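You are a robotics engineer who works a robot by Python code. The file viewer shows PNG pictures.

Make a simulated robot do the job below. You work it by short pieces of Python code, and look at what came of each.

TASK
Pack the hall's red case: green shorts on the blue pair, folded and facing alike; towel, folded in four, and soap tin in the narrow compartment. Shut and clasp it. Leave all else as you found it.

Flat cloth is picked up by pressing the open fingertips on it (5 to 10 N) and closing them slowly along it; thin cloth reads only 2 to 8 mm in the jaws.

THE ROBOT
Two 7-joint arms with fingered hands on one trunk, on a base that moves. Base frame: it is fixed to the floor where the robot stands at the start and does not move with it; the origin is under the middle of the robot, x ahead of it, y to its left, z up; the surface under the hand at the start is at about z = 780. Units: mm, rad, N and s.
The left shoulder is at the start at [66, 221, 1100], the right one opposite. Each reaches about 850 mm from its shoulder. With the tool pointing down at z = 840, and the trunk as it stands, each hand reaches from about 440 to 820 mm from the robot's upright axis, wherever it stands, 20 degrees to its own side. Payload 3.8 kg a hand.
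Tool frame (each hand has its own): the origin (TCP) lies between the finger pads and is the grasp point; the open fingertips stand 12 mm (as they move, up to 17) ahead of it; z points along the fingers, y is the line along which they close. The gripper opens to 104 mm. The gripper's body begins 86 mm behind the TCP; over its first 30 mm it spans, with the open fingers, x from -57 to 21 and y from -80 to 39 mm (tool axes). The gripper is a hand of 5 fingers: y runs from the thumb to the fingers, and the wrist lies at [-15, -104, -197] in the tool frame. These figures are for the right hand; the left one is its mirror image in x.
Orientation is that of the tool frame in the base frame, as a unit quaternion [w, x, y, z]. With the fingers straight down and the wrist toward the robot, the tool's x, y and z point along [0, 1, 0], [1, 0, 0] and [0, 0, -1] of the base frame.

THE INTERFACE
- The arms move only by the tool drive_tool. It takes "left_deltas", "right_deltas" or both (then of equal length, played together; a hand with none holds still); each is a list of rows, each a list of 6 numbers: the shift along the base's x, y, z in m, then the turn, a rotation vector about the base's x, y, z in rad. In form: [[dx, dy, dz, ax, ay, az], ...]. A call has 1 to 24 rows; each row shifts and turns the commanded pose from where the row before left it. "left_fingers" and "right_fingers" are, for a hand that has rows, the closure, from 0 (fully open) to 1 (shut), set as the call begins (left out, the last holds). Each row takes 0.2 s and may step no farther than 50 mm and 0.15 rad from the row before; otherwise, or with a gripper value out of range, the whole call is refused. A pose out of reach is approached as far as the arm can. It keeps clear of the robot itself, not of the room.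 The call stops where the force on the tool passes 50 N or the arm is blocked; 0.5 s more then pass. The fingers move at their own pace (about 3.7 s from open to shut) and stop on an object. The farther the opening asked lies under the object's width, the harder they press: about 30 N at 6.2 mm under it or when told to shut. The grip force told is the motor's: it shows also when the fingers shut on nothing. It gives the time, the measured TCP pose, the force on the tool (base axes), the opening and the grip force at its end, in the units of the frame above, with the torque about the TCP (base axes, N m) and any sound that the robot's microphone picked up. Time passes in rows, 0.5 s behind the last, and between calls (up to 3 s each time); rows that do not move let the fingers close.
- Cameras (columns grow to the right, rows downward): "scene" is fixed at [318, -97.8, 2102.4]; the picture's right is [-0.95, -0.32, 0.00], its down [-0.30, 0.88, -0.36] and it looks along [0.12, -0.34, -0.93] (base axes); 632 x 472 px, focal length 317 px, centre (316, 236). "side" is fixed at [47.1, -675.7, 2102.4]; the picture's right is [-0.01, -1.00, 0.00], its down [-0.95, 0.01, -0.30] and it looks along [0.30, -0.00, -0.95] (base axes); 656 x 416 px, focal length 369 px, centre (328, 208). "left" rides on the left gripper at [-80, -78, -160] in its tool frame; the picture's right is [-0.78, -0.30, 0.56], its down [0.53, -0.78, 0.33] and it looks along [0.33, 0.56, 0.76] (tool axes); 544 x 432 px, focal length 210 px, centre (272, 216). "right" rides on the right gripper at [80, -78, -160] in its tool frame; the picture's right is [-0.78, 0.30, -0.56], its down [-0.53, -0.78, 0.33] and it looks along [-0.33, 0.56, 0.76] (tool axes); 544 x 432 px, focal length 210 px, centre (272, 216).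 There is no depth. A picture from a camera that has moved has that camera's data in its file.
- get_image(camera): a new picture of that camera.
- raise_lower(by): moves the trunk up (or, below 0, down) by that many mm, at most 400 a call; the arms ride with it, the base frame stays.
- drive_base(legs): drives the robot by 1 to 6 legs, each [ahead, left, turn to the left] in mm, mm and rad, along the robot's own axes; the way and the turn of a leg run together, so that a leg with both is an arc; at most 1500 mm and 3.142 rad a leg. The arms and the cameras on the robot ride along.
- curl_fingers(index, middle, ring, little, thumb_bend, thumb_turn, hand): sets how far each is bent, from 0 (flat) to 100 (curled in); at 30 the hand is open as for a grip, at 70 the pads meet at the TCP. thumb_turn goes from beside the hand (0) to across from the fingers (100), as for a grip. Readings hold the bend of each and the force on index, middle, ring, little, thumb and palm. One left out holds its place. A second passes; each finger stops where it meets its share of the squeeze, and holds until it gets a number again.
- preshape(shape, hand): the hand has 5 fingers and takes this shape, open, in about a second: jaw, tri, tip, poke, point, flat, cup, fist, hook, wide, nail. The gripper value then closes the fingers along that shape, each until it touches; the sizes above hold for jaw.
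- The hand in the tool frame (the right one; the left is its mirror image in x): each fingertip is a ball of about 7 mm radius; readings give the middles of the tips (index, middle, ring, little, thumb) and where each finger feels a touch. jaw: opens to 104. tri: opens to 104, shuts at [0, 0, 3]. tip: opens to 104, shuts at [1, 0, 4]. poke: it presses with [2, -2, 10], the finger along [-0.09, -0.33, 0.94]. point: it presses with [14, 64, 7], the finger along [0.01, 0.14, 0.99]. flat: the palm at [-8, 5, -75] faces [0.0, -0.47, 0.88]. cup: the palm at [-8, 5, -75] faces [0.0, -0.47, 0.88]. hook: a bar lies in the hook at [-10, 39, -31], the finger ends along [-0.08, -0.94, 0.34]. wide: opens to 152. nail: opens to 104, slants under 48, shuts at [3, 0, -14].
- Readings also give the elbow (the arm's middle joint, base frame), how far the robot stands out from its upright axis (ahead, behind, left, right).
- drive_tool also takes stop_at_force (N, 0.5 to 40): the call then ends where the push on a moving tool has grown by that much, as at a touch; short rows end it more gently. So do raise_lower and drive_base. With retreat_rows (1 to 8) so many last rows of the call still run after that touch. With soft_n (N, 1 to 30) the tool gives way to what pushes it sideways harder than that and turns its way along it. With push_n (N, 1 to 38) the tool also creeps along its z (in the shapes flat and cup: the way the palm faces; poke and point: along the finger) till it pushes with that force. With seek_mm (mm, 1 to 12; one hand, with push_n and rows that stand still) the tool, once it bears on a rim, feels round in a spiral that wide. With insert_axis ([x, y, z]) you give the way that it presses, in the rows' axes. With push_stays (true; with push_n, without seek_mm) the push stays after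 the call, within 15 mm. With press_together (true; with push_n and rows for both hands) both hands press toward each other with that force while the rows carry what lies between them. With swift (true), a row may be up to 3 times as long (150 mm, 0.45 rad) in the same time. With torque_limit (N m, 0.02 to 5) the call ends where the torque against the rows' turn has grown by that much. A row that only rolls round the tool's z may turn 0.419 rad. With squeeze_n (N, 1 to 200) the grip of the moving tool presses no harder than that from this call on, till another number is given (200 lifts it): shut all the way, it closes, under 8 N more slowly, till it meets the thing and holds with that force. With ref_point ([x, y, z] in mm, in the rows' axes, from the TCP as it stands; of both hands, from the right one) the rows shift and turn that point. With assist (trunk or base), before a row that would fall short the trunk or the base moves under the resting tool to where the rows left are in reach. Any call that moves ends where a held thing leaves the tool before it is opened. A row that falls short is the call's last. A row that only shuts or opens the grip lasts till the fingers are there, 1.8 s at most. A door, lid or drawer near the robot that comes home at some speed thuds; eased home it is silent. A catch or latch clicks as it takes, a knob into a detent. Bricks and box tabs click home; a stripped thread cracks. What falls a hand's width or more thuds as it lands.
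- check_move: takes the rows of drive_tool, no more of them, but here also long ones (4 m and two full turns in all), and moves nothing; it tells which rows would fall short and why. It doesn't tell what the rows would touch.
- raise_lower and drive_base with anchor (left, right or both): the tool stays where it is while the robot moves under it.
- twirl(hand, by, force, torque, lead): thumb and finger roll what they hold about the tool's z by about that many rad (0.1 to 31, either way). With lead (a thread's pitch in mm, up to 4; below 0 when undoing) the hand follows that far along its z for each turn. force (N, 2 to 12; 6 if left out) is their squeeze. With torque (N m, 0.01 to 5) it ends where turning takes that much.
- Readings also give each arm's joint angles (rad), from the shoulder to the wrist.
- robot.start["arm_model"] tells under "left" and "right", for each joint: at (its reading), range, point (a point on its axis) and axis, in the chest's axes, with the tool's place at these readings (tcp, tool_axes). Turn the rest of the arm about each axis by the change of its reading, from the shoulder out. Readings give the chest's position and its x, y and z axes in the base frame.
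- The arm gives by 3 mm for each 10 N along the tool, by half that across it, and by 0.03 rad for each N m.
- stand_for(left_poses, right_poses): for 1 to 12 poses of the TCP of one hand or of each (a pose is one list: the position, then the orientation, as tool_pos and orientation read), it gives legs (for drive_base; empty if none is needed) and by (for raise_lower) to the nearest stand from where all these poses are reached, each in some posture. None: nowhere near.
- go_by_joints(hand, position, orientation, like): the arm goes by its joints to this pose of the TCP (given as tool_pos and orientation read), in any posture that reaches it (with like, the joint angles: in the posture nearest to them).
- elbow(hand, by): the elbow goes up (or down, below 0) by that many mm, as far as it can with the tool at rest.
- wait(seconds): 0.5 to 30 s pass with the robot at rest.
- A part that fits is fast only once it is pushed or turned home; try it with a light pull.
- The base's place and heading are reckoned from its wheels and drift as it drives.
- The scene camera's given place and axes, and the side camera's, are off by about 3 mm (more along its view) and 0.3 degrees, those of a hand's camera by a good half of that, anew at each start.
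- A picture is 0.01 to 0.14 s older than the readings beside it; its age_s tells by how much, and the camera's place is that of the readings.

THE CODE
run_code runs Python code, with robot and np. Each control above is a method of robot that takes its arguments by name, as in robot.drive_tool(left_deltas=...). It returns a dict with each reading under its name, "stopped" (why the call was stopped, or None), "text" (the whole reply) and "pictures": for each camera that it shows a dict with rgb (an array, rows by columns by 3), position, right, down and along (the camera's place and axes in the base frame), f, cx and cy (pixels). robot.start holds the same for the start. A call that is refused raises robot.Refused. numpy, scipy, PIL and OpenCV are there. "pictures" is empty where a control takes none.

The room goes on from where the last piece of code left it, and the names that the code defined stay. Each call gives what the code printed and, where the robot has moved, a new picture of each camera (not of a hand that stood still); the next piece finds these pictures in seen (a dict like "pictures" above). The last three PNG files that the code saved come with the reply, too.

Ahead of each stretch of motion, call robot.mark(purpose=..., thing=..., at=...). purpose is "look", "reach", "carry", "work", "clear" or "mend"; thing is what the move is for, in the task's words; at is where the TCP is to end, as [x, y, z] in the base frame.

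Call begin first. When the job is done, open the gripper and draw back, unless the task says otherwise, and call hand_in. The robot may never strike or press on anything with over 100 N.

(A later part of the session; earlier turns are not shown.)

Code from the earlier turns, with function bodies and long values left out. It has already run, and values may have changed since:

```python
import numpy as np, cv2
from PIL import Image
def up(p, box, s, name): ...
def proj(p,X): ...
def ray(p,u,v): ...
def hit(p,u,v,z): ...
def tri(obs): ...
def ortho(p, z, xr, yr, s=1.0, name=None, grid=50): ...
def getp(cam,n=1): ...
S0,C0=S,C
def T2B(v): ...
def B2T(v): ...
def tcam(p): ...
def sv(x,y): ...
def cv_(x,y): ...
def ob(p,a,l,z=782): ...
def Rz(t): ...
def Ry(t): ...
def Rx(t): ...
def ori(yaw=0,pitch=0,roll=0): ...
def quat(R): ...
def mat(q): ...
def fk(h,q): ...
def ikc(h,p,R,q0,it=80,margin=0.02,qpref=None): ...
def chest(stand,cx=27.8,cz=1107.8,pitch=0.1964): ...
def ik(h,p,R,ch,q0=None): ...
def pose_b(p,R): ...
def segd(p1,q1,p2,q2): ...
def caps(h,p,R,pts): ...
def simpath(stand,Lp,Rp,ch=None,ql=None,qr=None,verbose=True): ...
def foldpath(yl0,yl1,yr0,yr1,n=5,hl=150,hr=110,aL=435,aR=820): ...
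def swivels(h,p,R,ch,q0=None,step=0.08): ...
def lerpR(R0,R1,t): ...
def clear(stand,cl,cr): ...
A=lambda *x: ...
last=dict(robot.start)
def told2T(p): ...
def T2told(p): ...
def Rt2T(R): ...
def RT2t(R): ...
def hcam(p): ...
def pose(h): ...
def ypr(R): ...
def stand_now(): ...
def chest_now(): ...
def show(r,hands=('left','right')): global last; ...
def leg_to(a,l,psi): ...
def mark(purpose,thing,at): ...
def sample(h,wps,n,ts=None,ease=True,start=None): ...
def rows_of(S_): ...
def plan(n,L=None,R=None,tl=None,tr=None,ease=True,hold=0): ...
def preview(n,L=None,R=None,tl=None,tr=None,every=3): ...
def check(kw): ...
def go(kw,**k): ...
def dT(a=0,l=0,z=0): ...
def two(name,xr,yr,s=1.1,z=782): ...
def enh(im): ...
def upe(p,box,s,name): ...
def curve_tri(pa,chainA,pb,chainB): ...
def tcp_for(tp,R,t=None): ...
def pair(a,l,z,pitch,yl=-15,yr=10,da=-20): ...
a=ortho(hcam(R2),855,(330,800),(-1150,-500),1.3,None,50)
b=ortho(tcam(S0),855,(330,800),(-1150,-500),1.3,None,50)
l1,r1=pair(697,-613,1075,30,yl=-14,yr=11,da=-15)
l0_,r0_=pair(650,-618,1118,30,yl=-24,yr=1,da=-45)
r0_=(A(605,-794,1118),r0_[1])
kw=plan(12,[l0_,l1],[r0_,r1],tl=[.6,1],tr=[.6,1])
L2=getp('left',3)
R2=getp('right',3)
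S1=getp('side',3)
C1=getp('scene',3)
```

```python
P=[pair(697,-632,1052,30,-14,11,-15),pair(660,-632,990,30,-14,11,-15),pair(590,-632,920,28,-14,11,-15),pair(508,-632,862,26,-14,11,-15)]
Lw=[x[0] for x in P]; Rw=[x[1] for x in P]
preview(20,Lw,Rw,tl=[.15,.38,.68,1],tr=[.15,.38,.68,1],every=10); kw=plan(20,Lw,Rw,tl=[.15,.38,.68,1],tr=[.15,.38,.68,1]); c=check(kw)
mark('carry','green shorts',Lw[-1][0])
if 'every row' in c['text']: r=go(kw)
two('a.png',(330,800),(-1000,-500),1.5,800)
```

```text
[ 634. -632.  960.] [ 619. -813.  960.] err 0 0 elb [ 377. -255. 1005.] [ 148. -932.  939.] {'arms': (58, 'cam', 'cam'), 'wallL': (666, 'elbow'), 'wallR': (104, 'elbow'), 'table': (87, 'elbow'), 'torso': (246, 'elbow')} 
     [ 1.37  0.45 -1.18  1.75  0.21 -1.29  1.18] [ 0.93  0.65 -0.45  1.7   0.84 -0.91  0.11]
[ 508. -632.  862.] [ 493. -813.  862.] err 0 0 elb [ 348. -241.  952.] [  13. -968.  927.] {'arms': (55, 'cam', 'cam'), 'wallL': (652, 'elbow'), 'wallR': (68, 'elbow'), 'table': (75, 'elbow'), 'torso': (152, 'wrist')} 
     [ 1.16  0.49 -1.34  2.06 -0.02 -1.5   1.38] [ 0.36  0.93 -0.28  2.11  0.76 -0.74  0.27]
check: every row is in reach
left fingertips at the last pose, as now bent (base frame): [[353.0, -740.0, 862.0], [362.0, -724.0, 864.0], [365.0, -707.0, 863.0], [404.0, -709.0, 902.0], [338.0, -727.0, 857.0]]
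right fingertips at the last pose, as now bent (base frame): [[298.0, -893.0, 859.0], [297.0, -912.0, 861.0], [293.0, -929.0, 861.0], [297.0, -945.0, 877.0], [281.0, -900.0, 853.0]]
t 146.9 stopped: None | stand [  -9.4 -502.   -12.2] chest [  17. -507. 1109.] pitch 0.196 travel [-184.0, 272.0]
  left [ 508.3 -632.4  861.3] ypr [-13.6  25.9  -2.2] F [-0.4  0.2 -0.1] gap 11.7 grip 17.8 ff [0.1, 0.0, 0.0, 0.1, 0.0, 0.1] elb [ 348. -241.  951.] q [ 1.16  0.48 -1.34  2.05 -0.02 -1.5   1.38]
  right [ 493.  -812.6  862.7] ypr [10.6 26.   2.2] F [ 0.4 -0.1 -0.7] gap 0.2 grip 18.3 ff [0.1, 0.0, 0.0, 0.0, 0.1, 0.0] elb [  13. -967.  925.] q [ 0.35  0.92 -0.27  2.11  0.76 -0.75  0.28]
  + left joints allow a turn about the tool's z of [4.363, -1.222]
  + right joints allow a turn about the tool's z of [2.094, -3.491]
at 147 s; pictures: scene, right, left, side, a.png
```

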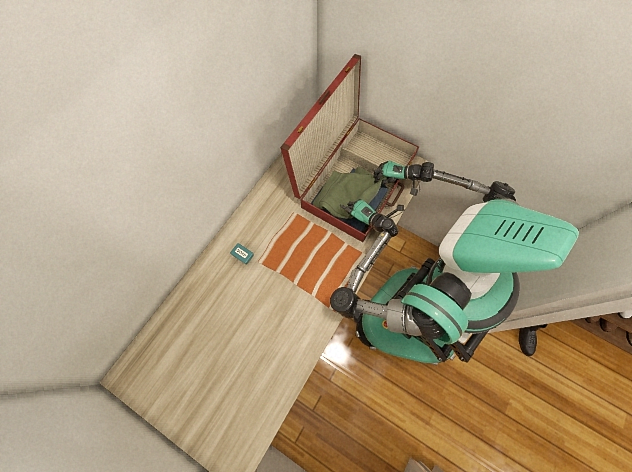

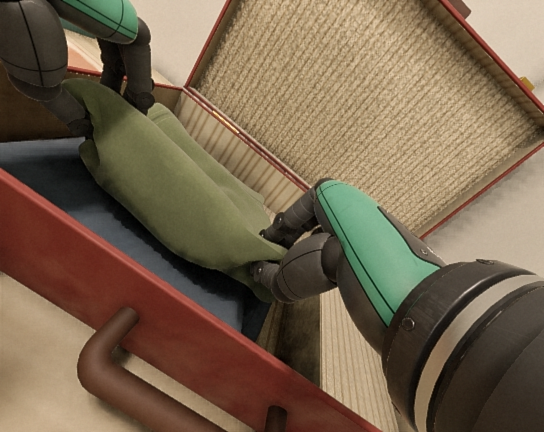

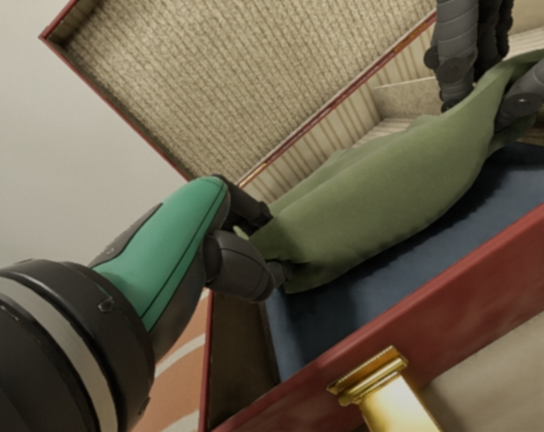

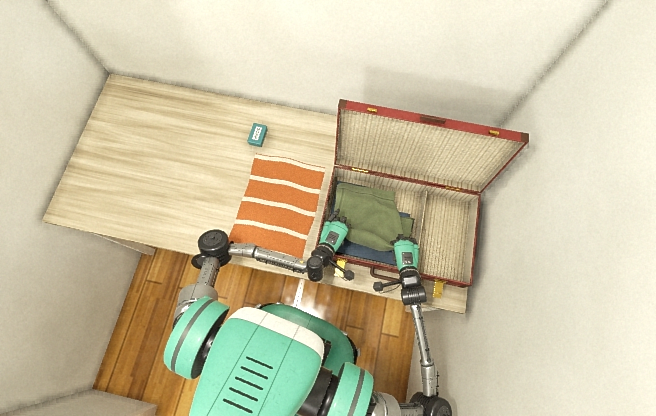

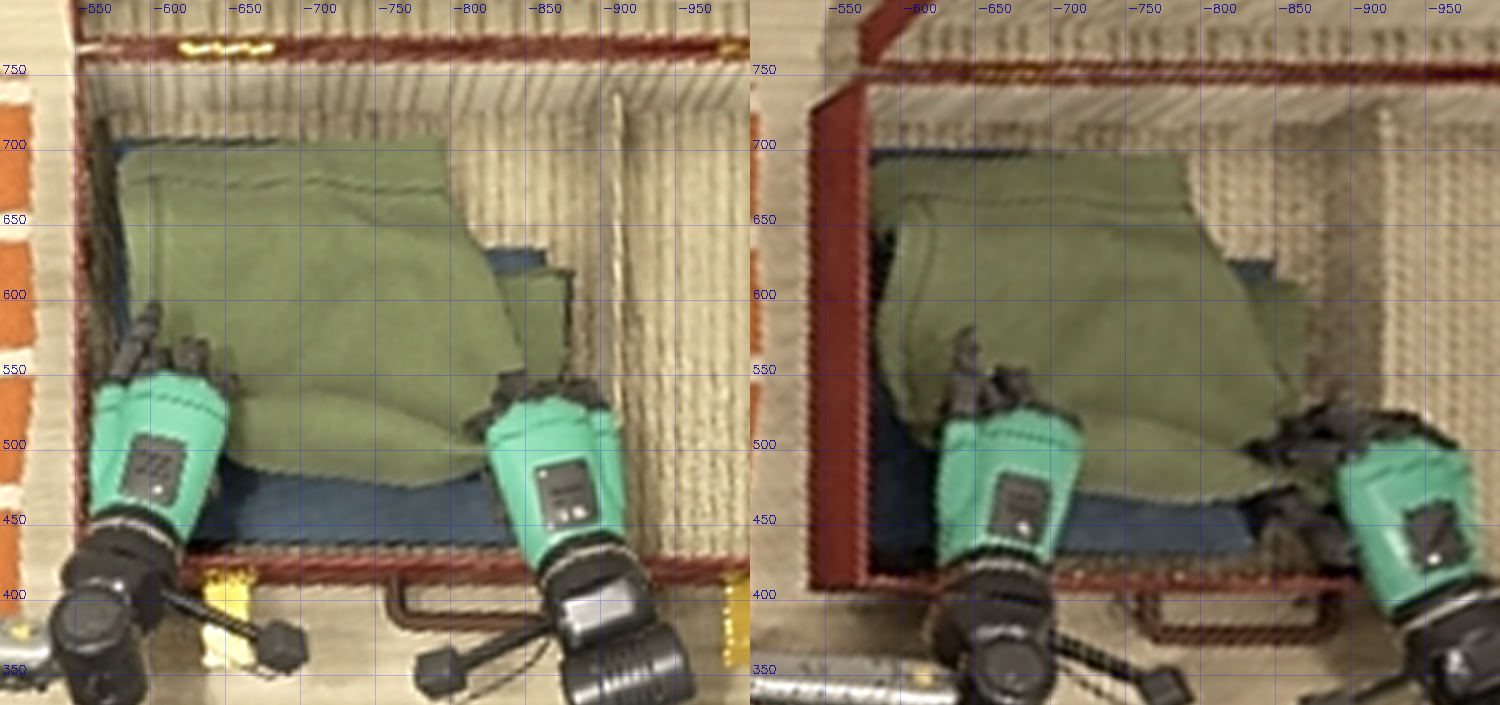

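```python
P=[pair(494,-630,870,35,-14,11,-12)]
r=go(plan(4,[P[0][0]],[P[0][1]]))
P=[pair(492,-630,874,35,-14,11,-12),pair(470,-630,905,35,-14,11,-12),pair(450,-625,975,25,-14,11,-12)]
mark('clear','green shorts',P[-1][0][0])
kw=plan(14,[x[0] for x in P],[x[1] for x in P],tl=[.45,.72,1],tr=[.45,.72,1]); c=check(kw)
if 'every row' in c['text']: r=go(kw,left_fingers=0.45,right_fingers=0.45)
two('a.png',(330,800),(-1000,-500),1.5,800)
```

```text
t 148.2 stopped: None | stand [  -9.5 -502.   -12.2] chest [  17. -507. 1109.] pitch 0.194 travel [-184.0, 272.0]
  left [ 494.1 -629.5  870.9] ypr [-14.4  35.2  -1.6] F [-0.2 -0.1 -0.8] gap 11.7 grip 17.9 ff [0.0, 0.0, 0.1, 0.1, 0.0, 0.0] elb [ 342. -234.  945.] q [ 1.13  0.51 -1.42  2.12 -0.25 -1.53  1.44]
  right [ 481.  -810.9  870. ] ypr [11.  34.7  1.9] F [ 0.3 -0.1 -0.6] gap 0.2 grip 17.8 ff [0.1, 0.1, 0.1, 0.0, 0.1, 0.0] elb [ -21. -963.  924.] q [ 0.16  0.94 -0.16  2.18  0.66 -0.54  0.31]
  + left joints allow a turn about the tool's z of [1.745, -1.396]
  + right joints allow a turn about the tool's z of [1.745, -0.349]
check: every row is in reach
left fingertips at the last pose, as now bent (base frame): [[297.0, -721.0, 974.0], [306.0, -705.0, 976.0], [309.0, -688.0, 975.0], [350.0, -690.0, 1014.0], [283.0, -708.0, 970.0]]
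right fingertips at the last pose, as now bent (base frame): [[246.0, -875.0, 972.0], [246.0, -894.0, 973.0], [242.0, -910.0, 973.0], [246.0, -927.0, 990.0], [230.0, -882.0, 967.0]]
t 151.6 stopped: None | stand [  -9.5 -502.   -12.2] chest [  17. -507. 1109.] pitch 0.195 travel [-184.0, 272.0]
  left [ 449.4 -625.   974.7] ypr [-13.9  25.   -2.2] F [-0.3  0.1  0.2] gap 57.0 grip 0.0 ff [0.0, 0.0, 0.1, 0.1, 0.0, 0.0] elb [ 365. -272.  974.] q [ 1.25  0.38 -1.16  2.27  0.15 -1.86  1.25]
  right [ 438.4 -805.9  974.6] ypr [11.  25.2  2. ] F [ 0.  -0.1 -0.2] gap 56.3 grip 0.0 ff [0.0, 0.0, 0.0, 0.1, 0.0, 0.1] elb [   -7. -1006.  1000.] q [ 0.35  1.2  -0.03  2.37  0.99 -0.9   0.47]
  + left joints allow a turn about the tool's z of [4.538, -0.175]
  + right joints allow a turn about the tool's z of [1.222, -3.491]
at 152 s; pictures: scene, right, left, side, a.png
```

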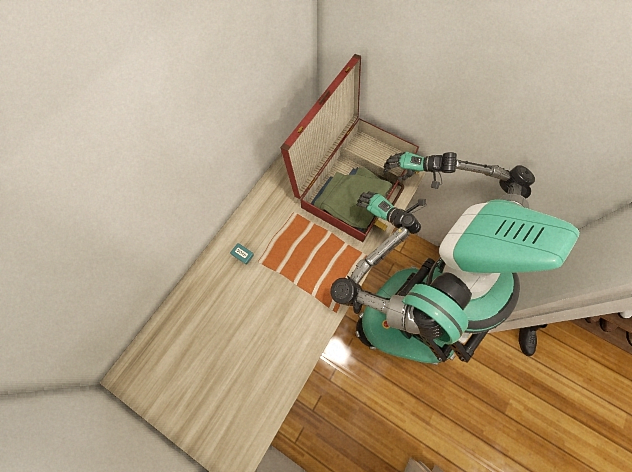

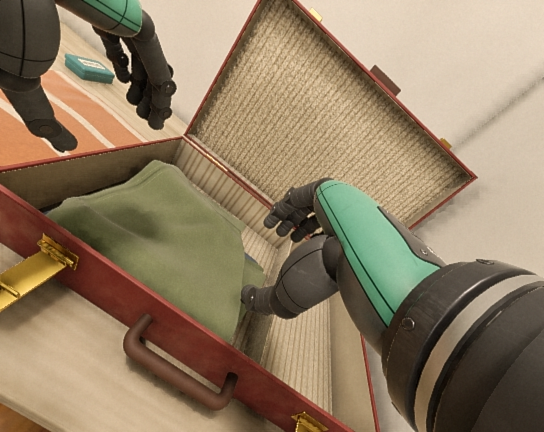

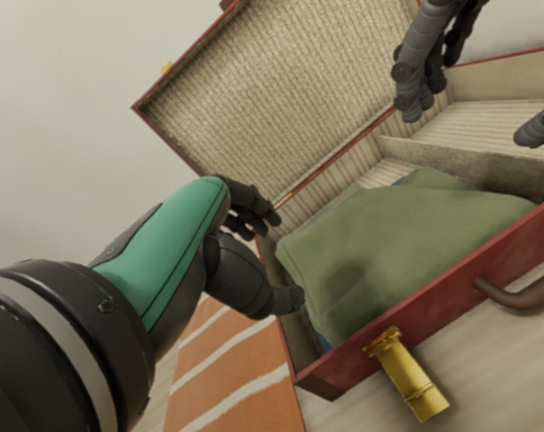

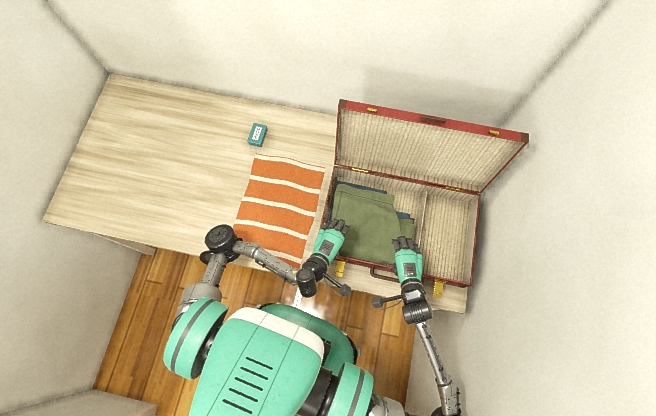

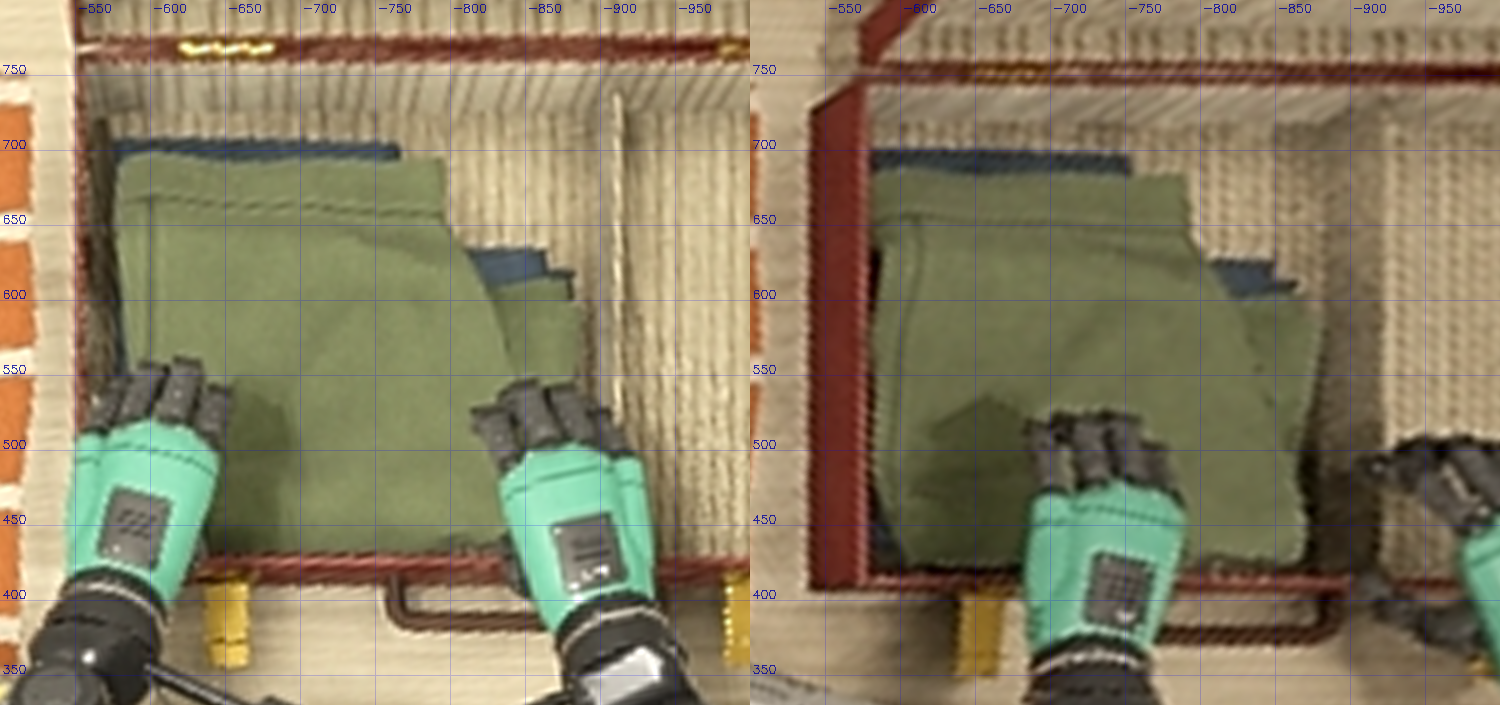

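```python
ql=np.array(last['left_joint angles']); qr=np.array(last['right_joint angles'])
def brief(st,Lp,Rp,ch=None,ql=None,qr=None,n=4):
    # follow a path with small steps, print key poses only
    ch=ch or chest(st); ql=np.array(last['left_joint angles']) if ql is None else ql; qr=np.array(last['right_joint angles']) if qr is None else qr
    for i in range(len(Lp)):
        for t in (np.linspace(0,1,n+1)[1:] if i else [1]):
            j=max(i-1,0)
            pl=Lp[j][0]+(Lp[i][0]-Lp[j][0])*t; Rl=lerpR(Lp[j][1],Lp[i][1],t); pr=Rp[j][0]+(Rp[i][0]-Rp[j][0])*t; Rr=lerpR(Rp[j][1],Rp[i][1],t)
            ql,e1,r1,ptl=ik('left',pl,Rl,ch,ql); qr,e2,r2,ptr=ik('right',pr,Rr,ch,qr)
        c=clear(st,caps('left',pl,Rl,ptl),caps('right',pr,Rr,ptr))
        print(' ',i,'err',round(e1+300*r1),round(e2+300*r2),'elb',ptl[3].round(),ptr[3].round(),'arms',c['arms'][0],'wall',c['wallR'],'torso',c['torso'][0],'q4',round(ql[3],2),round(qr[3],2),'q6',round(ql[5],2),round(qr[5],2))
    return ql,qr
def ride(st,h):
    s0=stand_now(); p,R=pose(h); dR=Rz(np.radians(st[2]-s0[2]))
    return dR@(p-A(s0[0],s0[1],0))+A(st[0],st[1],0),dR@R
for aL,aR,st in [(715,400,(10,-400,-10)),(715,400,(30,-350,-25)),(400,715,(10,-376,10)),(400,715,(30,-400,25))]:
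    print(aL,aR,st)
    Lp=[ride(st,'left'),(A(aL,-375,795),ori(-90)),(A(aL,-400,950),ori(-90,15)),(A(aL,-290,830),ori(-90,35))]
    Rp=[ride(st,'right'),(A(aR,-375,795),ori(90)),(A(aR,-400,950),ori(90,0)),(A(aR,-290,830),ori(90,-25))]
    brief(st,Lp,Rp)
```

```text
715 400 (10, -400, -10)
  0 err 0 0 elb [ 376. -156.  972.] [  32. -905. 1001.] arms 54 wall (131, 'elbow') torso 95 q4 2.27 2.37 q6 -1.86 -0.9
  1 err 10 0 elb [ 401. -207. 1039.] [ 234. -744.  916.] arms 121 wall (292, 'elbow') torso 152 q4 0.35 1.86 q6 -1.32 -1.3
  2 err 0 0 elb [ 407. -188. 1086.] [ 275. -748.  975.] arms 97 wall (288, 'elbow') torso 158 q4 0.43 1.94 q6 -1.45 -1.55
  3 err 29 0 elb [ 383. -124. 1005.] [ 310. -608.  993.] arms 41 wall (428, 'elbow') torso 152 q4 0.41 1.46 q6 -1.54 -1.59
715 400 (30, -350, -25)
  0 err 0 0 elb [ 446. -209.  972.] [ -80. -844. 1001.] arms 54 wall (192, 'elbow') torso 95 q4 2.27 2.37 q6 -1.86 -0.9
  1 err 0 0 elb [ 451.  -97. 1008.] [ 189. -708.  920.] arms 183 wall (328, 'elbow') torso 146 q4 1.07 1.75 q6 -1.19 -1.35
  2 err 0 0 elb [ 455.  -82. 1041.] [ 227. -718.  982.] arms 185 wall (318, 'elbow') torso 155 q4 1.17 1.83 q6 -1.27 -1.59
  3 err 0 0 elb [409. -34. 979.] [ 272. -593.  998.] arms 106 wall (443, 'elbow') torso 131 q4 0.96 1.45 q6 -1.29 -1.58
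400 715 (10, -376, 10)
  0 err 0 0 elb [270. -22. 972.] [ 204. -843. 1001.] arms 54 wall (193, 'elbow') torso 95 q4 2.27 2.37 q6 -1.86 -0.9
  1 err 0 15 elb [253.  17. 987.] [ 398. -518. 1063.] arms 115 wall (476, 'upper') torso 158 q4 1.89 0.05 q6 -1.04 -1.33
  2 err 0 0 elb [ 260.   26. 1018.] [ 402. -535. 1131.] arms 67 wall (476, 'upper') torso 162 q4 1.98 0.1 q6 -1.05 -1.56
  3 err 0 68 elb [136.  83. 947.] [ 372. -442. 1084.] arms 150 wall (476, 'upper') torso 156 q4 1.87 0.06 q6 -0.97 -1.39
400 715 (30, -400, 25)
  0 err 0 0 elb [190.   9. 972.] [ 338. -801. 1001.] arms 54 wall (235, 'elbow') torso 95 q4 2.27 2.37 q6 -1.86 -0.9
  1 err 0 0 elb [215.  -9. 990.] [ 441. -636.  974.] arms 160 wall (400, 'elbow') torso 146 q4 1.75 1.07 q6 -1.08 -1.33
  2 err 0 0 elb [ 221.    1. 1019.] [ 458. -649. 1030.] arms 135 wall (387, 'elbow') torso 151 q4 1.83 1.15 q6 -1.11 -1.6
  3 err 0 0 elb [112.  37. 928.] [ 461. -491. 1046.] arms 159 wall (486, 'upper') torso 219 q4 1.68 0.58 q6 -1.15 -1.51
at 152 s; pictures: none, as the robot has not moved
```

```python
ps=getp('side',3); pc=getp('scene',3)
up(ps,(0,0,656,416),2,'side_full.png'); up(pc,(0,0,632,472),2,'scene_full.png')
two('two.png',(300,1000),(-1120,-100),0.95,783)
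print(last['text'] if 'text' in last else '')
```

```text
time_s: 151.6
left_tool_pos: [291.3, -709.0, 974.7]
left_orientation: [0.194, 0.832, 0.51, 0.098]
left_wrist_force: [-0.3, 0.2, 0.2]
left_wrist_torque: [-0.01, -0.02, 0.0]
left_finger_gap: 57.0
left_gripper_force: 0.0
left_shape: jaw
left_bend: [48.0, 48.0, 48.0, 48.0, 48.0, 100.0]
left_finger forces: [0.0, 0.0, 0.1, 0.1, 0.0, 0.0]
left_fingertips: [[-6.1, 35.6, 3.7], [10.4, 34.5, 3.9], [26.6, 36.9, -0.4], [43.3, 36.9, -12.2], [-0.2, -37.2, 2.9]]
left_joint angles: [1.25, 0.384, -1.155, 2.271, 0.152, -1.855, 1.246]
left_elbow: [286.0, -345.9, 973.9]
right_tool_pos: [240.9, -883.1, 974.6]
right_orientation: [0.145, 0.697, 0.682, 0.164]
right_wrist_force: [0.0, -0.1, -0.2]
right_wrist_torque: [0.05, -0.03, 0.02]
right_finger_gap: 56.3
right_gripper_force: 0.0
right_shape: jaw
right_bend: [48.0, 48.0, 48.0, 48.0, 49.0, 100.0]
right_finger forces: [0.0, 0.0, 0.0, 0.1, 0.0, 0.1]
right_fingertips: [[6.6, 34.3, 3.9], [-11.1, 36.1, 3.7], [-27.4, 36.2, 0.3], [-43.0, 37.9, -13.2], [-0.5, -36.4, 2.3]]
right_joint angles: [0.346, 1.199, -0.03, 2.367, 0.99, -0.904, 0.469]
right_elbow: [-237.9, -980.9, 999.9]
left joints allow a turn about the tool's z of: [4.538, -0.175]
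right joints allow a turn about the tool's z of: [1.222, -3.491]
trunk travel left (down, up): [-184.0, 272.0]
robot x, y, heading: [-129.6, -488.5, -0.434]
stands out: [560.0, 390.0, 380.0, 570.0]
chest position: [-105.3, -499.5, 1109.0]
chest axes: [[0.8882, -0.4168, -0.1934], [0.4248, 0.9053, 0.0001], [0.175, -0.0823, 0.9811]]
at 152 s; pictures: side_full.png, scene_full.png, two.png
```

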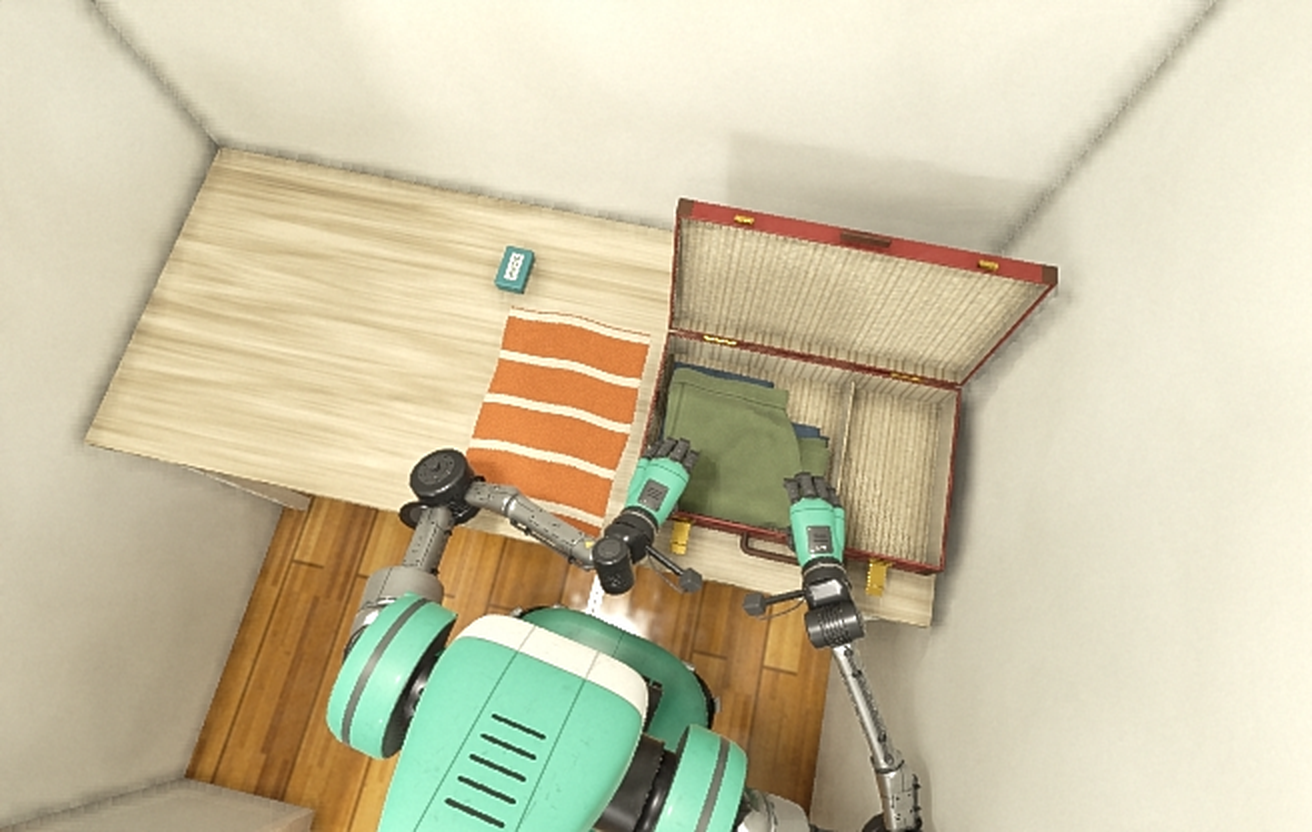

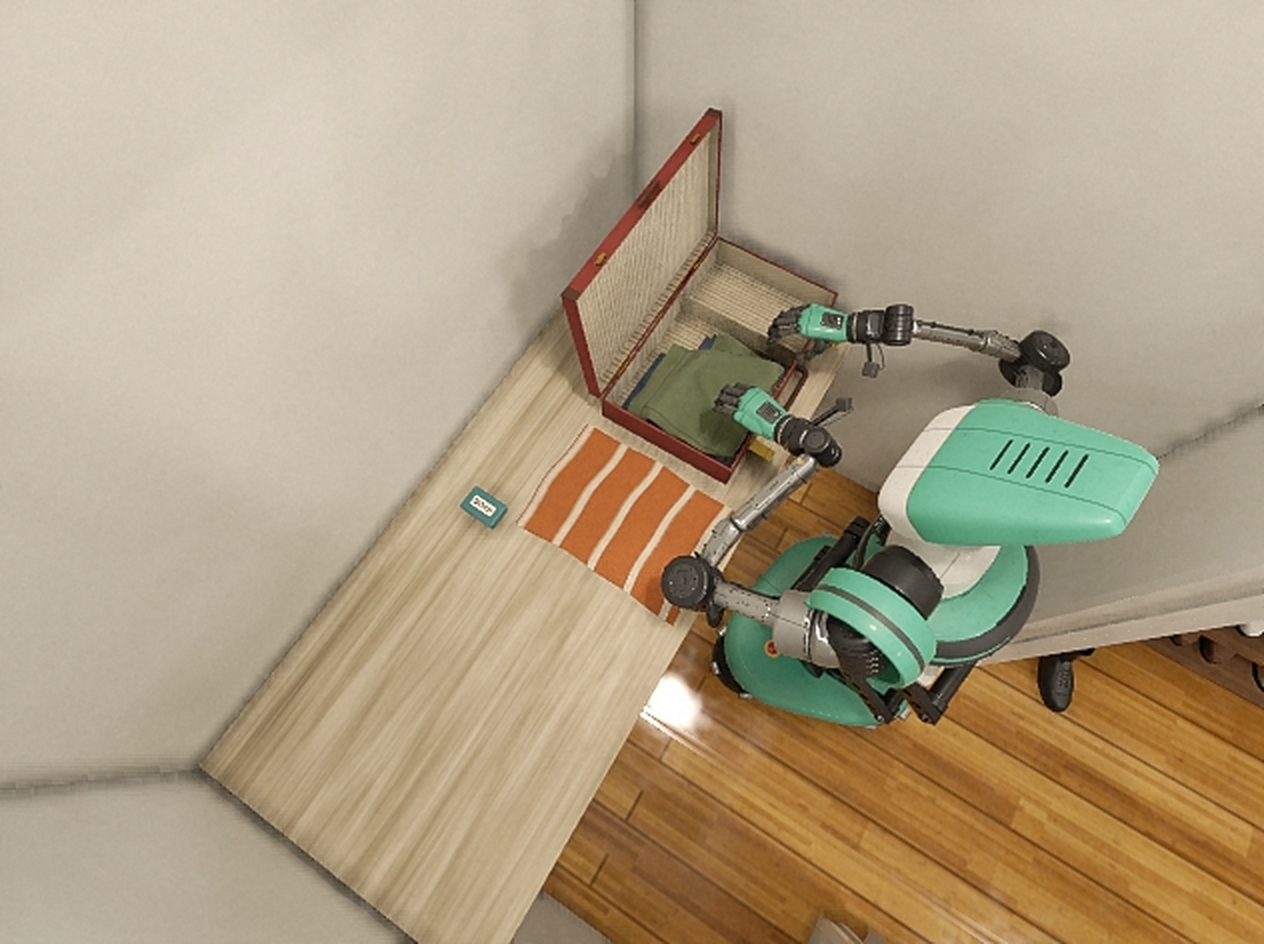

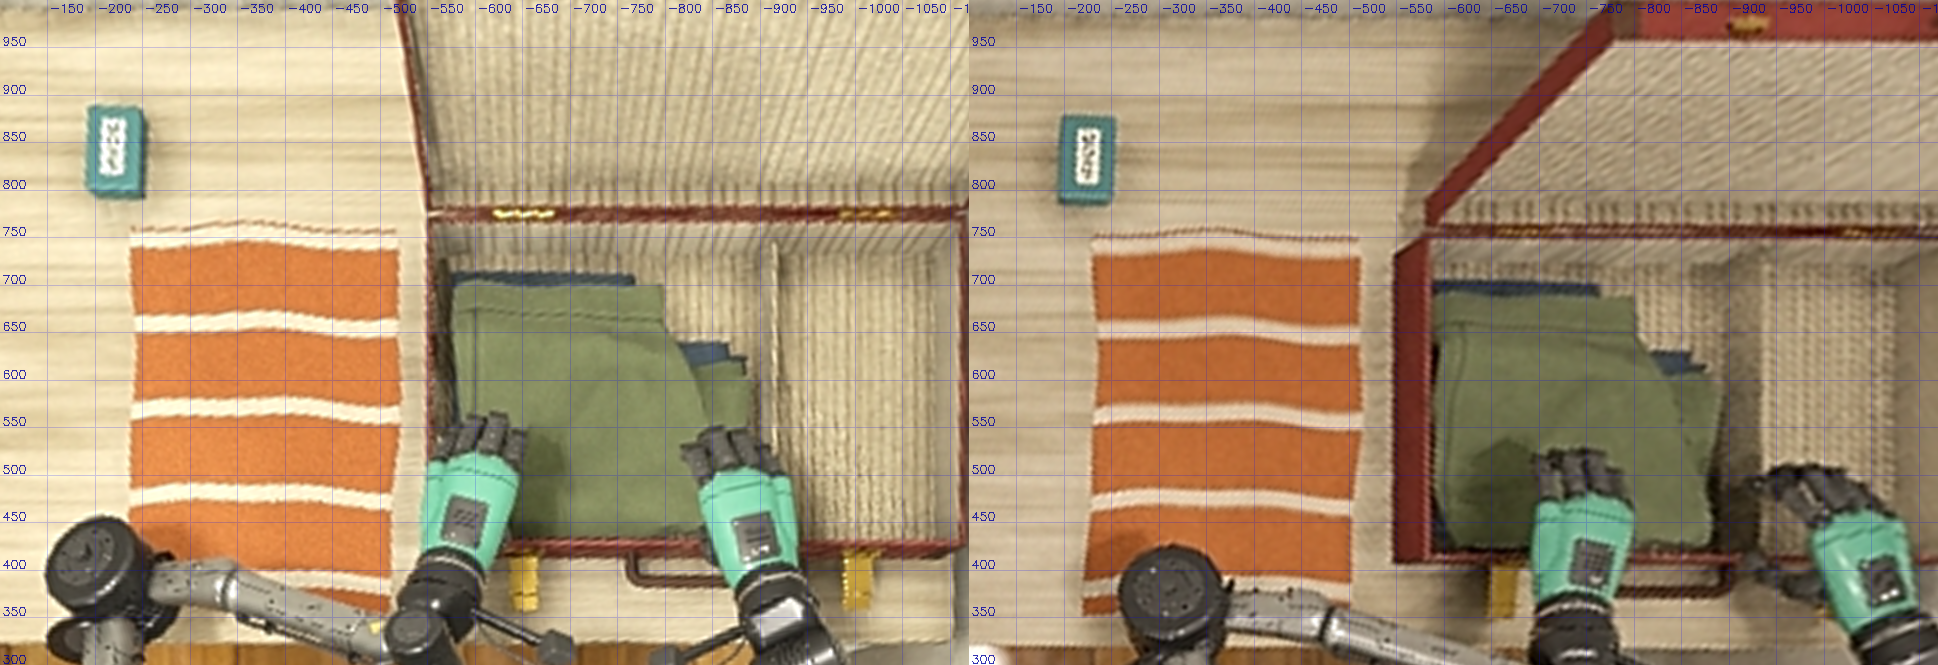

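```python
def seq1(st):
    L=[ride(st,'left'),(A(712,-375,830),ori(-90,0,0)),(A(712,-375,797),ori(-90,0,0)),(A(712,-400,950),ori(-90,15,0)),(A(712,-290,830),ori(-90,35,0)),(A(730,-240,890),ori(-90,25,0)),(A(830,-218,860),ori(-90,0,0)),(A(830,-218,802),ori(-90,0,0)),(A(700,-230,980),ori(-60,10,0))]
    R=[ride(st,'right'),(A(392,-375,830),ori(90,0,0)),(A(392,-375,797),ori(90,0,0)),(A(392,-400,950),ori(90,-10,0)),(A(392,-290,830),ori(90,-25,0)),(A(400,-270,890),ori(80,-15,0)),(A(558,-340,840),ori(0,0,0)),(A(558,-340,797),ori(0,0,0)),(A(540,-450,1060),ori(0,20,0))]
    return brief(st,L,R,n=6)
for st in [stand_now(),(30,-350,-25),(60,-380,-15),(80,-350,-10),(60,-420,-20)]:
    print(st); seq1(st)
```

```text
(np.float64(-9.517627794478194), np.float64(-502.0222492180678), np.float64(-12.221189770140459))
  0 err 0 0 elb [ 365. -273.  972.] [   -7. -1008.  1001.] arms 54 wall (28, 'elbow') torso 95 q4 2.27 2.37 q6 -1.86 -0.9
  1 err 8 0 elb [ 395. -303. 1076.] [ 255. -760.  943.] arms 43 wall (276, 'elbow') torso 158 q4 0.07 1.59 q6 -1.5 -1.29
  2 err 14 0 elb [ 393. -298. 1059.] [ 247. -761.  931.] arms 57 wall (275, 'elbow') torso 153 q4 0.1 1.56 q6 -1.46 -1.23
  3 err 5 0 elb [ 395. -283. 1115.] [ 291. -741. 1018.] arms 19 wall (295, 'elbow') torso 164 q4 0.12 1.57 q6 -1.64 -1.61
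  4 err 65 106 elb [ 378. -213. 1049.] [ 285. -653. 1040.] arms -31 wall (326, 'upper') torso 119 q4 0.07 1.06 q6 -1.8 -1.4
  5 err 82 58 elb [ 378. -199. 1092.] [ 291. -654. 1075.] arms -13 wall (326, 'upper') torso 125 q4 0.07 1.12 q6 -1.85 -1.27
  6 err 191 41 elb [ 388. -234. 1113.] [ 285. -653. 1039.] arms 31 wall (326, 'upper') torso 119 q4 0.07 0.94 q6 -1.69 -1.33
  7 err 193 49 elb [ 388. -234. 1088.] [ 277. -651. 1013.] arms 39 wall (326, 'upper') torso 111 q4 0.07 0.9 q6 -1.62 -1.28
  8 err 48 0 elb [ 376. -205. 1149.] [ 300. -769. 1107.] arms 80 wall (267, 'elbow') torso 184 q4 0.05 1.65 q6 -1.59 -1.62
(30, -350, -25)
  0 err 0 0 elb [ 446. -209.  972.] [ -80. -844. 1001.] arms 54 wall (192, 'elbow') torso 95 q4 2.27 2.37 q6 -1.86 -0.9
  1 err 0 0 elb [ 451.  -91. 1015.] [ 195. -713.  930.] arms 185 wall (323, 'elbow') torso 138 q4 1.13 1.82 q6 -1.25 -1.4
  2 err 0 0 elb [ 449.  -95. 1004.] [ 186. -712.  919.] arms 188 wall (324, 'elbow') torso 138 q4 1.09 1.79 q6 -1.21 -1.35
  3 err 0 0 elb [ 454.  -81. 1036.] [ 243. -705. 1003.] arms 175 wall (331, 'elbow') torso 137 q4 1.19 1.82 q6 -1.29 -1.69
  4 err 0 0 elb [406. -32. 974.] [ 271. -596.  995.] arms 103 wall (440, 'elbow') torso 126 q4 0.98 1.49 q6 -1.3 -1.59
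  5 err 0 0 elb [ 418.  -22. 1016.] [ 272. -604. 1002.] arms 94 wall (432, 'elbow') torso 130 q4 0.96 1.56 q6 -1.42 -1.56
  6 err 59 0 elb [ 472. -134. 1064.] [ 261. -615.  977.] arms 45 wall (421, 'elbow') torso 140 q4 0.37 1.4 q6 -1.64 -1.44
  7 err 66 0 elb [ 467. -141. 1034.] [ 253. -614.  961.] arms 46 wall (422, 'elbow') torso 134 q4 0.37 1.36 q6 -1.6 -1.36
  8 err 0 0 elb [400. -61. 939.] [ 249. -717. 1039.] arms 213 wall (319, 'elbow') torso 162 q4 1.63 1.9 q6 -1.7 -1.61
(60, -380, -15)
  0 err 0 0 elb [ 445. -169.  972.] [  38. -885. 1001.] arms 54 wall (151, 'elbow') torso 95 q4 2.27 2.37 q6 -1.86 -0.9
  1 err 0 0 elb [ 448.  -96. 1014.] [ 250. -746.  915.] arms 179 wall (290, 'elbow') torso 100 q4 1.12 2.06 q6 -1.27 -1.38
  2 err 0 0 elb [ 445. -100. 1002.] [ 238. -748.  905.] arms 186 wall (288, 'elbow') torso 100 q4 1.08 2.03 q6 -1.22 -1.33
  3 err 0 0 elb [ 451.  -87. 1034.] [ 310. -727.  983.] arms 171 wall (309, 'elbow') torso 99 q4 1.18 2.05 q6 -1.3 -1.71
  4 err 0 0 elb [403. -45. 966.] [ 333. -613.  977.] arms 97 wall (423, 'elbow') torso 105 q4 0.96 1.66 q6 -1.35 -1.64
  5 err 0 0 elb [ 417.  -33. 1010.] [ 336. -618.  983.] arms 89 wall (418, 'elbow') torso 110 q4 0.93 1.74 q6 -1.47 -1.61
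  6 err 53 0 elb [ 474. -161. 1091.] [ 319. -644.  953.] arms 37 wall (392, 'elbow') torso 158 q4 0.13 1.64 q6 -1.58 -1.61
  7 err 63 0 elb [ 472. -160. 1067.] [ 310. -646.  938.] arms 51 wall (390, 'elbow') torso 153 q4 0.13 1.6 q6 -1.52 -1.53
  8 err 167 0 elb [ 468. -144. 1152.] [ 323. -731. 1023.] arms 142 wall (305, 'elbow') torso 125 q4 0.05 2.12 q6 -1.64 -1.83
(80, -350, -10)
  0 err 0 0 elb [ 446. -106.  972.] [ 102. -855. 1001.] arms 54 wall (181, 'elbow') torso 95 q4 2.27 2.37 q6 -1.86 -0.9
  1 err 0 0 elb [ 457.  -82. 1013.] [ 256. -749.  912.] arms 188 wall (287, 'elbow') torso 92 q4 1.08 2.24 q6 -1.25 -1.38
  2 err 0 0 elb [ 454.  -86. 1001.] [ 243. -751.  904.] arms 188 wall (285, 'elbow') torso 92 q4 1.04 2.21 q6 -1.2 -1.32
  3 err 0 0 elb [ 461.  -71. 1034.] [ 327. -726.  972.] arms 191 wall (310, 'elbow') torso 90 q4 1.15 2.24 q6 -1.27 -1.74
  4 err 0 0 elb [407. -18. 956.] [ 362. -613.  958.] arms 127 wall (423, 'elbow') torso 77 q4 1.02 1.89 q6 -1.28 -1.7
  5 err 0 0 elb [ 422.   -3. 1001.] [ 365. -615.  964.] arms 120 wall (421, 'elbow') torso 82 q4 1.01 1.96 q6 -1.4 -1.68
  6 err 48 0 elb [ 474. -110. 1069.] [ 339. -646.  933.] arms 69 wall (390, 'elbow') torso 174 q4 0.35 1.87 q6 -1.53 -1.7
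  7 err 57 0 elb [ 470. -112. 1041.] [ 327. -650.  919.] arms 74 wall (386, 'elbow') torso 169 q4 0.35 1.83 q6 -1.47 -1.61
  8 err 0 0 elb [ 388.   51. 1019.] [ 346. -723. 1007.] arms 213 wall (313, 'elbow') torso 116 q4 1.65 2.29 q6 -1.27 -1.91
(60, -420, -20)
  0 err 0 0 elb [ 462. -243.  972.] [  -6. -922. 1001.] arms 54 wall (114, 'elbow') torso 95 q4 2.27 2.37 q6 -1.86 -0.9
  1 err 0 0 elb [ 445. -101. 1015.] [ 255. -751.  919.] arms 175 wall (285, 'elbow') torso 92 q4 1.27 1.92 q6 -1.27 -1.37
  2 err 0 0 elb [ 443. -104. 1004.] [ 244. -753.  908.] arms 183 wall (283, 'elbow') torso 92 q4 1.23 1.89 q6 -1.22 -1.31
  3 err 0 0 elb [ 447.  -94. 1035.] [ 307. -732.  991.] arms 143 wall (304, 'elbow') torso 92 q4 1.31 1.91 q6 -1.31 -1.69
  4 err 0 0 elb [403. -62. 981.] [ 317. -612.  992.] arms 59 wall (407, 'upper') torso 109 q4 1.0 1.45 q6 -1.37 -1.59
  5 err 0 0 elb [ 416.  -55. 1020.] [ 321. -621.  999.] arms 45 wall (407, 'upper') torso 117 q4 0.95 1.54 q6 -1.5 -1.56
  6 err 51 0 elb [ 482. -167. 1065.] [ 312. -645.  973.] arms 17 wall (391, 'elbow') torso 126 q4 0.36 1.44 q6 -1.69 -1.55
  7 err 57 0 elb [ 478. -173. 1035.] [ 304. -646.  958.] arms 20 wall (390, 'elbow') torso 120 q4 0.36 1.4 q6 -1.65 -1.47
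  8 err 0 0 elb [400. -98. 936.] [ 319. -741. 1039.] arms 192 wall (295, 'elbow') torso 116 q4 1.63 1.98 q6 -1.78 -1.79
at 152 s; pictures: none, as the robot has not moved
```

```python
def ride2(s0,st,pr):
    p,R=pr; dR=Rz(np.radians(st[2]-s0[2]))
    return dR@(p-A(s0[0],s0[1],0))+A(st[0],st[1],0),dR@R
def seq1(st):
    L=[ride(st,'left'),(A(712,-375,830),ori(-90,0,0)),(A(712,-375,797),ori(-90,0,0)),(A(712,-400,950),ori(-90,15,0)),(A(712,-290,830),ori(-90,35,0)),(A(730,-240,890),ori(-90,20,10)),(A(800,-218,860),ori(-90,0,28)),(A(830,-218,802),ori(-90,0,28)),(A(640,-300,980),ori(-80,0,28))]
    R=[ride(st,'right'),(A(392,-375,830),ori(90,0,0)),(A(392,-375,797),ori(90,0,0)),(A(392,-400,950),ori(90,-10,0)),(A(392,-290,830),ori(90,-25,0)),(A(400,-270,890),ori(80,-15,0)),(A(558,-340,840),ori(0,0,0)),(A(558,-340,797),ori(0,0,0)),(A(540,-600,1060),ori(0,20,0))]
    return brief(st,L,R,n=6),L[-1],R[-1]
def seq2(s1,st,q,Lr,Rr):
    l0=ride2(s1,st,Lr); r0=ride2(s1,st,Rr); print('   ride',l0[0].round(),r0[0].round())
    L=[l0,l0,l0,l0,l0,(A(640,-995,930),ori(-90,0,28)),(A(670,-995,808),ori(-90,0,28))]
    R=[r0,(A(625,-995,1050),ori(0,25,0)),(A(625,-995,935),ori(0,25,0)),(A(470,-995,865),ori(0,35,0)),(A(420,-995,950),ori(0,35,0)),(A(330,-1000,950),ori(0,35,0)),(A(330,-1000,950),ori(0,35,0))]
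    return brief(st,L,R,ql=q[0],qr=q[1],n=6)
s1=(55,-350,-20); q,Lr,Rr=seq1(s1)
for st in [(80,-520,-25),(100,-560,-30),(100,-560,-40),(100,-500,-35),(100,-600,-45)]:
    print(st); seq2(s1,st,q,Lr,Rr)
```

```text
0 err 0 0 elb [ 457. -173.  972.] [ -11. -852. 1001.] arms 54 wall (184, 'elbow') torso 95 q4 2.27 2.37 q6 -1.86 -0.9
  1 err 0 0 elb [ 460.  -79. 1012.] [ 220. -728.  919.] arms 188 wall (308, 'elbow') torso 115 q4 1.18 2.0 q6 -1.24 -1.4
  2 err 0 0 elb [ 457.  -82. 1001.] [ 209. -728.  909.] arms 188 wall (308, 'elbow') torso 115 q4 1.14 1.97 q6 -1.19 -1.35
  3 err 0 0 elb [ 462.  -69. 1032.] [ 277. -716.  988.] arms 184 wall (320, 'elbow') torso 113 q4 1.24 2.0 q6 -1.26 -1.71
  4 err 0 0 elb [408. -17. 966.] [ 308. -607.  980.] arms 112 wall (429, 'elbow') torso 102 q4 1.07 1.66 q6 -1.26 -1.63
  5 err 0 0 elb [ 398.   26. 1013.] [ 310. -612.  986.] arms 104 wall (424, 'elbow') torso 106 q4 1.31 1.74 q6 -1.17 -1.6
  6 err 0 0 elb [ 415.    8. 1017.] [ 293. -631.  956.] arms 165 wall (405, 'elbow') torso 156 q4 1.28 1.61 q6 -1.01 -1.56
  7 err 0 0 elb [432. -29. 998.] [ 283. -632.  941.] arms 144 wall (404, 'elbow') torso 151 q4 1.01 1.57 q6 -0.98 -1.47
  8 err 0 0 elb [ 380.   58. 1065.] [ 196. -818. 1021.] arms 227 wall (218, 'elbow') torso 218 q4 2.11 2.14 q6 -1.11 -1.49
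(80, -520, -25)
   ride [ 667. -521.  980.] [ 541. -811. 1060.]
  0 err 0 0 elb [ 440. -142. 1065.] [ 180. -998. 1021.] arms 227 wall (38, 'elbow') torso 218 q4 2.11 2.14 q6 -1.11 -1.49
  1 err 0 0 elb [ 440. -142. 1065.] [  160. -1008.  1023.] arms 342 wall (28, 'elbow') torso 275 q4 2.11 1.55 q6 -1.11 -1.04
  2 err 0 0 elb [ 440. -142. 1065.] [  130. -1003.   979.] arms 342 wall (33, 'elbow') torso 273 q4 2.11 1.58 q6 -1.11 -0.81
  3 err 0 0 elb [ 440. -142. 1065.] [  -53. -1015.  1027.] arms 342 wall (21, 'elbow') torso 275 q4 2.11 2.07 q6 -1.11 -0.19
  4 err 0 0 elb [ 440. -142. 1065.] [-108. -994. 1056.] arms 342 wall (42, 'elbow') torso 273 q4 2.11 2.27 q6 -1.11 -0.32
  5 err 16 0 elb [ 412. -581. 1104.] [-179. -913. 1012.] arms 134 wall (49, 'hand') torso 126 q4 0.39 2.39 q6 -0.79 -0.51
  6 err 44 0 elb [ 407. -579. 1045.] [-179. -913. 1012.] arms 155 wall (49, 'hand') torso 120 q4 0.3 2.39 q6 -0.58 -0.51
(100, -560, -30)
   ride [ 685. -612.  980.] [ 534. -890. 1060.]
  0 err 0 0 elb [ 491. -214. 1065.] [  158. -1045.  1021.] arms 227 wall (-9, 'elbow') torso 218 q4 2.11 2.14 q6 -1.11 -1.49
  1 err 0 0 elb [ 491. -214. 1065.] [  165. -1041.  1018.] arms 301 wall (-5, 'elbow') torso 273 q4 2.11 1.64 q6 -1.11 -1.07
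  2 err 0 0 elb [ 491. -214. 1065.] [  134. -1034.   971.] arms 278 wall (2, 'elbow') torso 263 q4 2.11 1.67 q6 -1.11 -0.85
  3 err 0 0 elb [ 491. -214. 1065.] [  -56. -1039.   996.] arms 342 wall (-3, 'elbow') torso 251 q4 2.11 2.16 q6 -1.11 -0.31
  4 err 0 0 elb [ 491. -214. 1065.] [ -108. -1030.  1055.] arms 342 wall (6, 'elbow') torso 228 q4 2.11 2.37 q6 -1.11 -0.35
  5 err 0 7 elb [ 501. -573. 1046.] [-182. -938. 1001.] arms 134 wall (49, 'hand') torso 189 q4 1.03 2.49 q6 -1.1 -0.53
  6 err 0 7 elb [ 481. -580. 1005.] [-169. -925.  961.] arms 155 wall (49, 'hand') torso 170 q4 0.78 2.49 q6 -0.82 -0.67
(100, -560, -40)
   ride [ 667. -713.  980.] [ 470. -961. 1060.]
  0 err 0 0 elb [ 545. -288. 1065.] [   72. -1048.  1021.] arms 227 wall (-12, 'elbow') torso 218 q4 2.11 2.14 q6 -1.11 -1.49
  1 err 0 0 elb [ 545. -288. 1065.] [  157. -1015.  1029.] arms 201 wall (21, 'elbow') torso 247 q4 2.11 1.44 q6 -1.11 -1.03
  2 err 0 0 elb [ 545. -288. 1065.] [  131. -1008.   975.] arms 188 wall (28, 'elbow') torso 237 q4 2.11 1.48 q6 -1.11 -0.83
  3 err 0 0 elb [ 545. -288. 1065.] [  -58. -1014.   948.] arms 278 wall (22, 'elbow') torso 251 q4 2.11 2.03 q6 -1.11 -0.43
  4 err 0 0 elb [ 545. -288. 1065.] [ -105. -1028.  1012.] arms 285 wall (8, 'elbow') torso 228 q4 2.11 2.25 q6 -1.11 -0.48
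  5 err 0 0 elb [ 543. -572. 1030.] [-182. -989. 1150.] arms 134 wall (47, 'elbow') torso 205 q4 1.3 2.42 q6 -1.19 -0.02
  6 err 0 0 elb [ 529. -567.  986.] [-182. -989. 1150.] arms 155 wall (47, 'elbow') torso 205 q4 1.12 2.42 q6 -0.92 -0.02
(100, -500, -35)
   ride [ 678. -603.  980.] [ 504. -867. 1060.]
  0 err 0 0 elb [ 520. -190. 1065.] [ 115. -988. 1021.] arms 227 wall (48, 'elbow') torso 218 q4 2.11 2.14 q6 -1.11 -1.49
  1 err 0 0 elb [ 520. -190. 1065.] [ 159. -973. 1030.] arms 306 wall (54, 'hand') torso 264 q4 2.11 1.38 q6 -1.11 -1.02
  2 err 0 0 elb [ 520. -190. 1065.] [ 134. -965.  979.] arms 282 wall (54, 'hand') torso 254 q4 2.11 1.41 q6 -1.11 -0.82
  3 err 0 0 elb [ 520. -190. 1065.] [ -56. -973.  978.] arms 342 wall (54, 'hand') torso 275 q4 2.11 1.93 q6 -1.11 -0.32
  4 err 0 0 elb [ 520. -190. 1065.] [-106. -979. 1070.] arms 342 wall (54, 'hand') torso 275 q4 2.11 2.13 q6 -1.11 -0.27
  5 err 0 0 elb [ 475. -576. 1067.] [-177. -928. 1128.] arms 134 wall (49, 'hand') torso 170 q4 0.71 2.27 q6 -1.02 -0.2
  6 err 4 0 elb [ 420. -611. 1052.] [-177. -928. 1128.] arms 155 wall (49, 'hand') torso 127 q4 0.14 2.27 q6 -0.64 -0.2
(100, -600, -45)
   ride [ 651. -802.  980.] [  434. -1032.  1060.]
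  0 err 0 0 elb [ 567. -367. 1065.] [   30. -1083.  1021.] arms 227 wall (-47, 'elbow') torso 218 q4 2.11 2.14 q6 -1.11 -1.49
  1 err 0 0 elb [ 567. -367. 1065.] [  156. -1036.  1032.] arms 115 wall (0, 'elbow') torso 228 q4 2.11 1.43 q6 -1.11 -1.02
  2 err 0 0 elb [ 567. -367. 1065.] [  132. -1029.   976.] arms 116 wall (7, 'elbow') torso 218 q4 2.11 1.46 q6 -1.11 -0.84
  3 err 0 0 elb [ 567. -367. 1065.] [  -55. -1036.   927.] arms 203 wall (0, 'elbow') torso 217 q4 2.11 2.05 q6 -1.11 -0.51
  4 err 0 0 elb [ 567. -367. 1065.] [  -96. -1055.   977.] arms 211 wall (-19, 'elbow') torso 192 q4 2.11 2.28 q6 -1.11 -0.62
  5 err 0 0 elb [ 573. -575. 1018.] [ -195. -1031.  1094.] arms 134 wall (5, 'elbow') torso 166 q4 1.6 2.48 q6 -1.26 -0.24
  6 err 0 0 elb [ 560. -563.  976.] [ -195. -1031.  1094.] arms 155 wall (5, 'elbow') torso 166 q4 1.45 2.48 q6 -0.99 -0.24
at 152 s; pictures: none, as the robot has not moved
```

```python
S1=(55,-350,-20)
print(leg_to(*S1), ride(S1,'left')[0], ride(S1,'right')[0])
mark('reach','towel',(392,-375,797))
r=show(robot.drive_base(legs=[leg_to(*S1)]))
```

```text
[19.81409101091448, 164.0811433150267, -0.1357658503988659] [ 493.08823758 -533.99933722  974.7       ] [ 457.63917971 -711.74728882  974.6       ]
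t 153.6 stopped: None | stand [  51.8 -352.8  -20.4] chest [  79. -364. 1109.] pitch 0.194 travel [-184.0, 272.0]
  left [ 491.9 -540.1  975.1] ypr [-21.7  25.   -2.1] F [-0.5  0.1 -0.2] gap 57.0 grip 0.0 ff [0.1, 0.1, 0.1, 0.1, 0.0, 0.0] elb [ 456. -178.  974.] q [ 1.25  0.38 -1.16  2.27  0.15 -1.86  1.25]
  right [ 456.2 -718.1  974.5] ypr [ 3.1 25.2  2. ] F [-0.3 -0.1  0. ] gap 56.3 grip 0.1 ff [0.0, 0.0, 0.0, 0.0, 0.1, 0.0] elb [ -14. -855. 1001.] q [ 0.34  1.2  -0.03  2.37  0.99 -0.9   0.47]
at 154 s; pictures: scene, right, left, side
```

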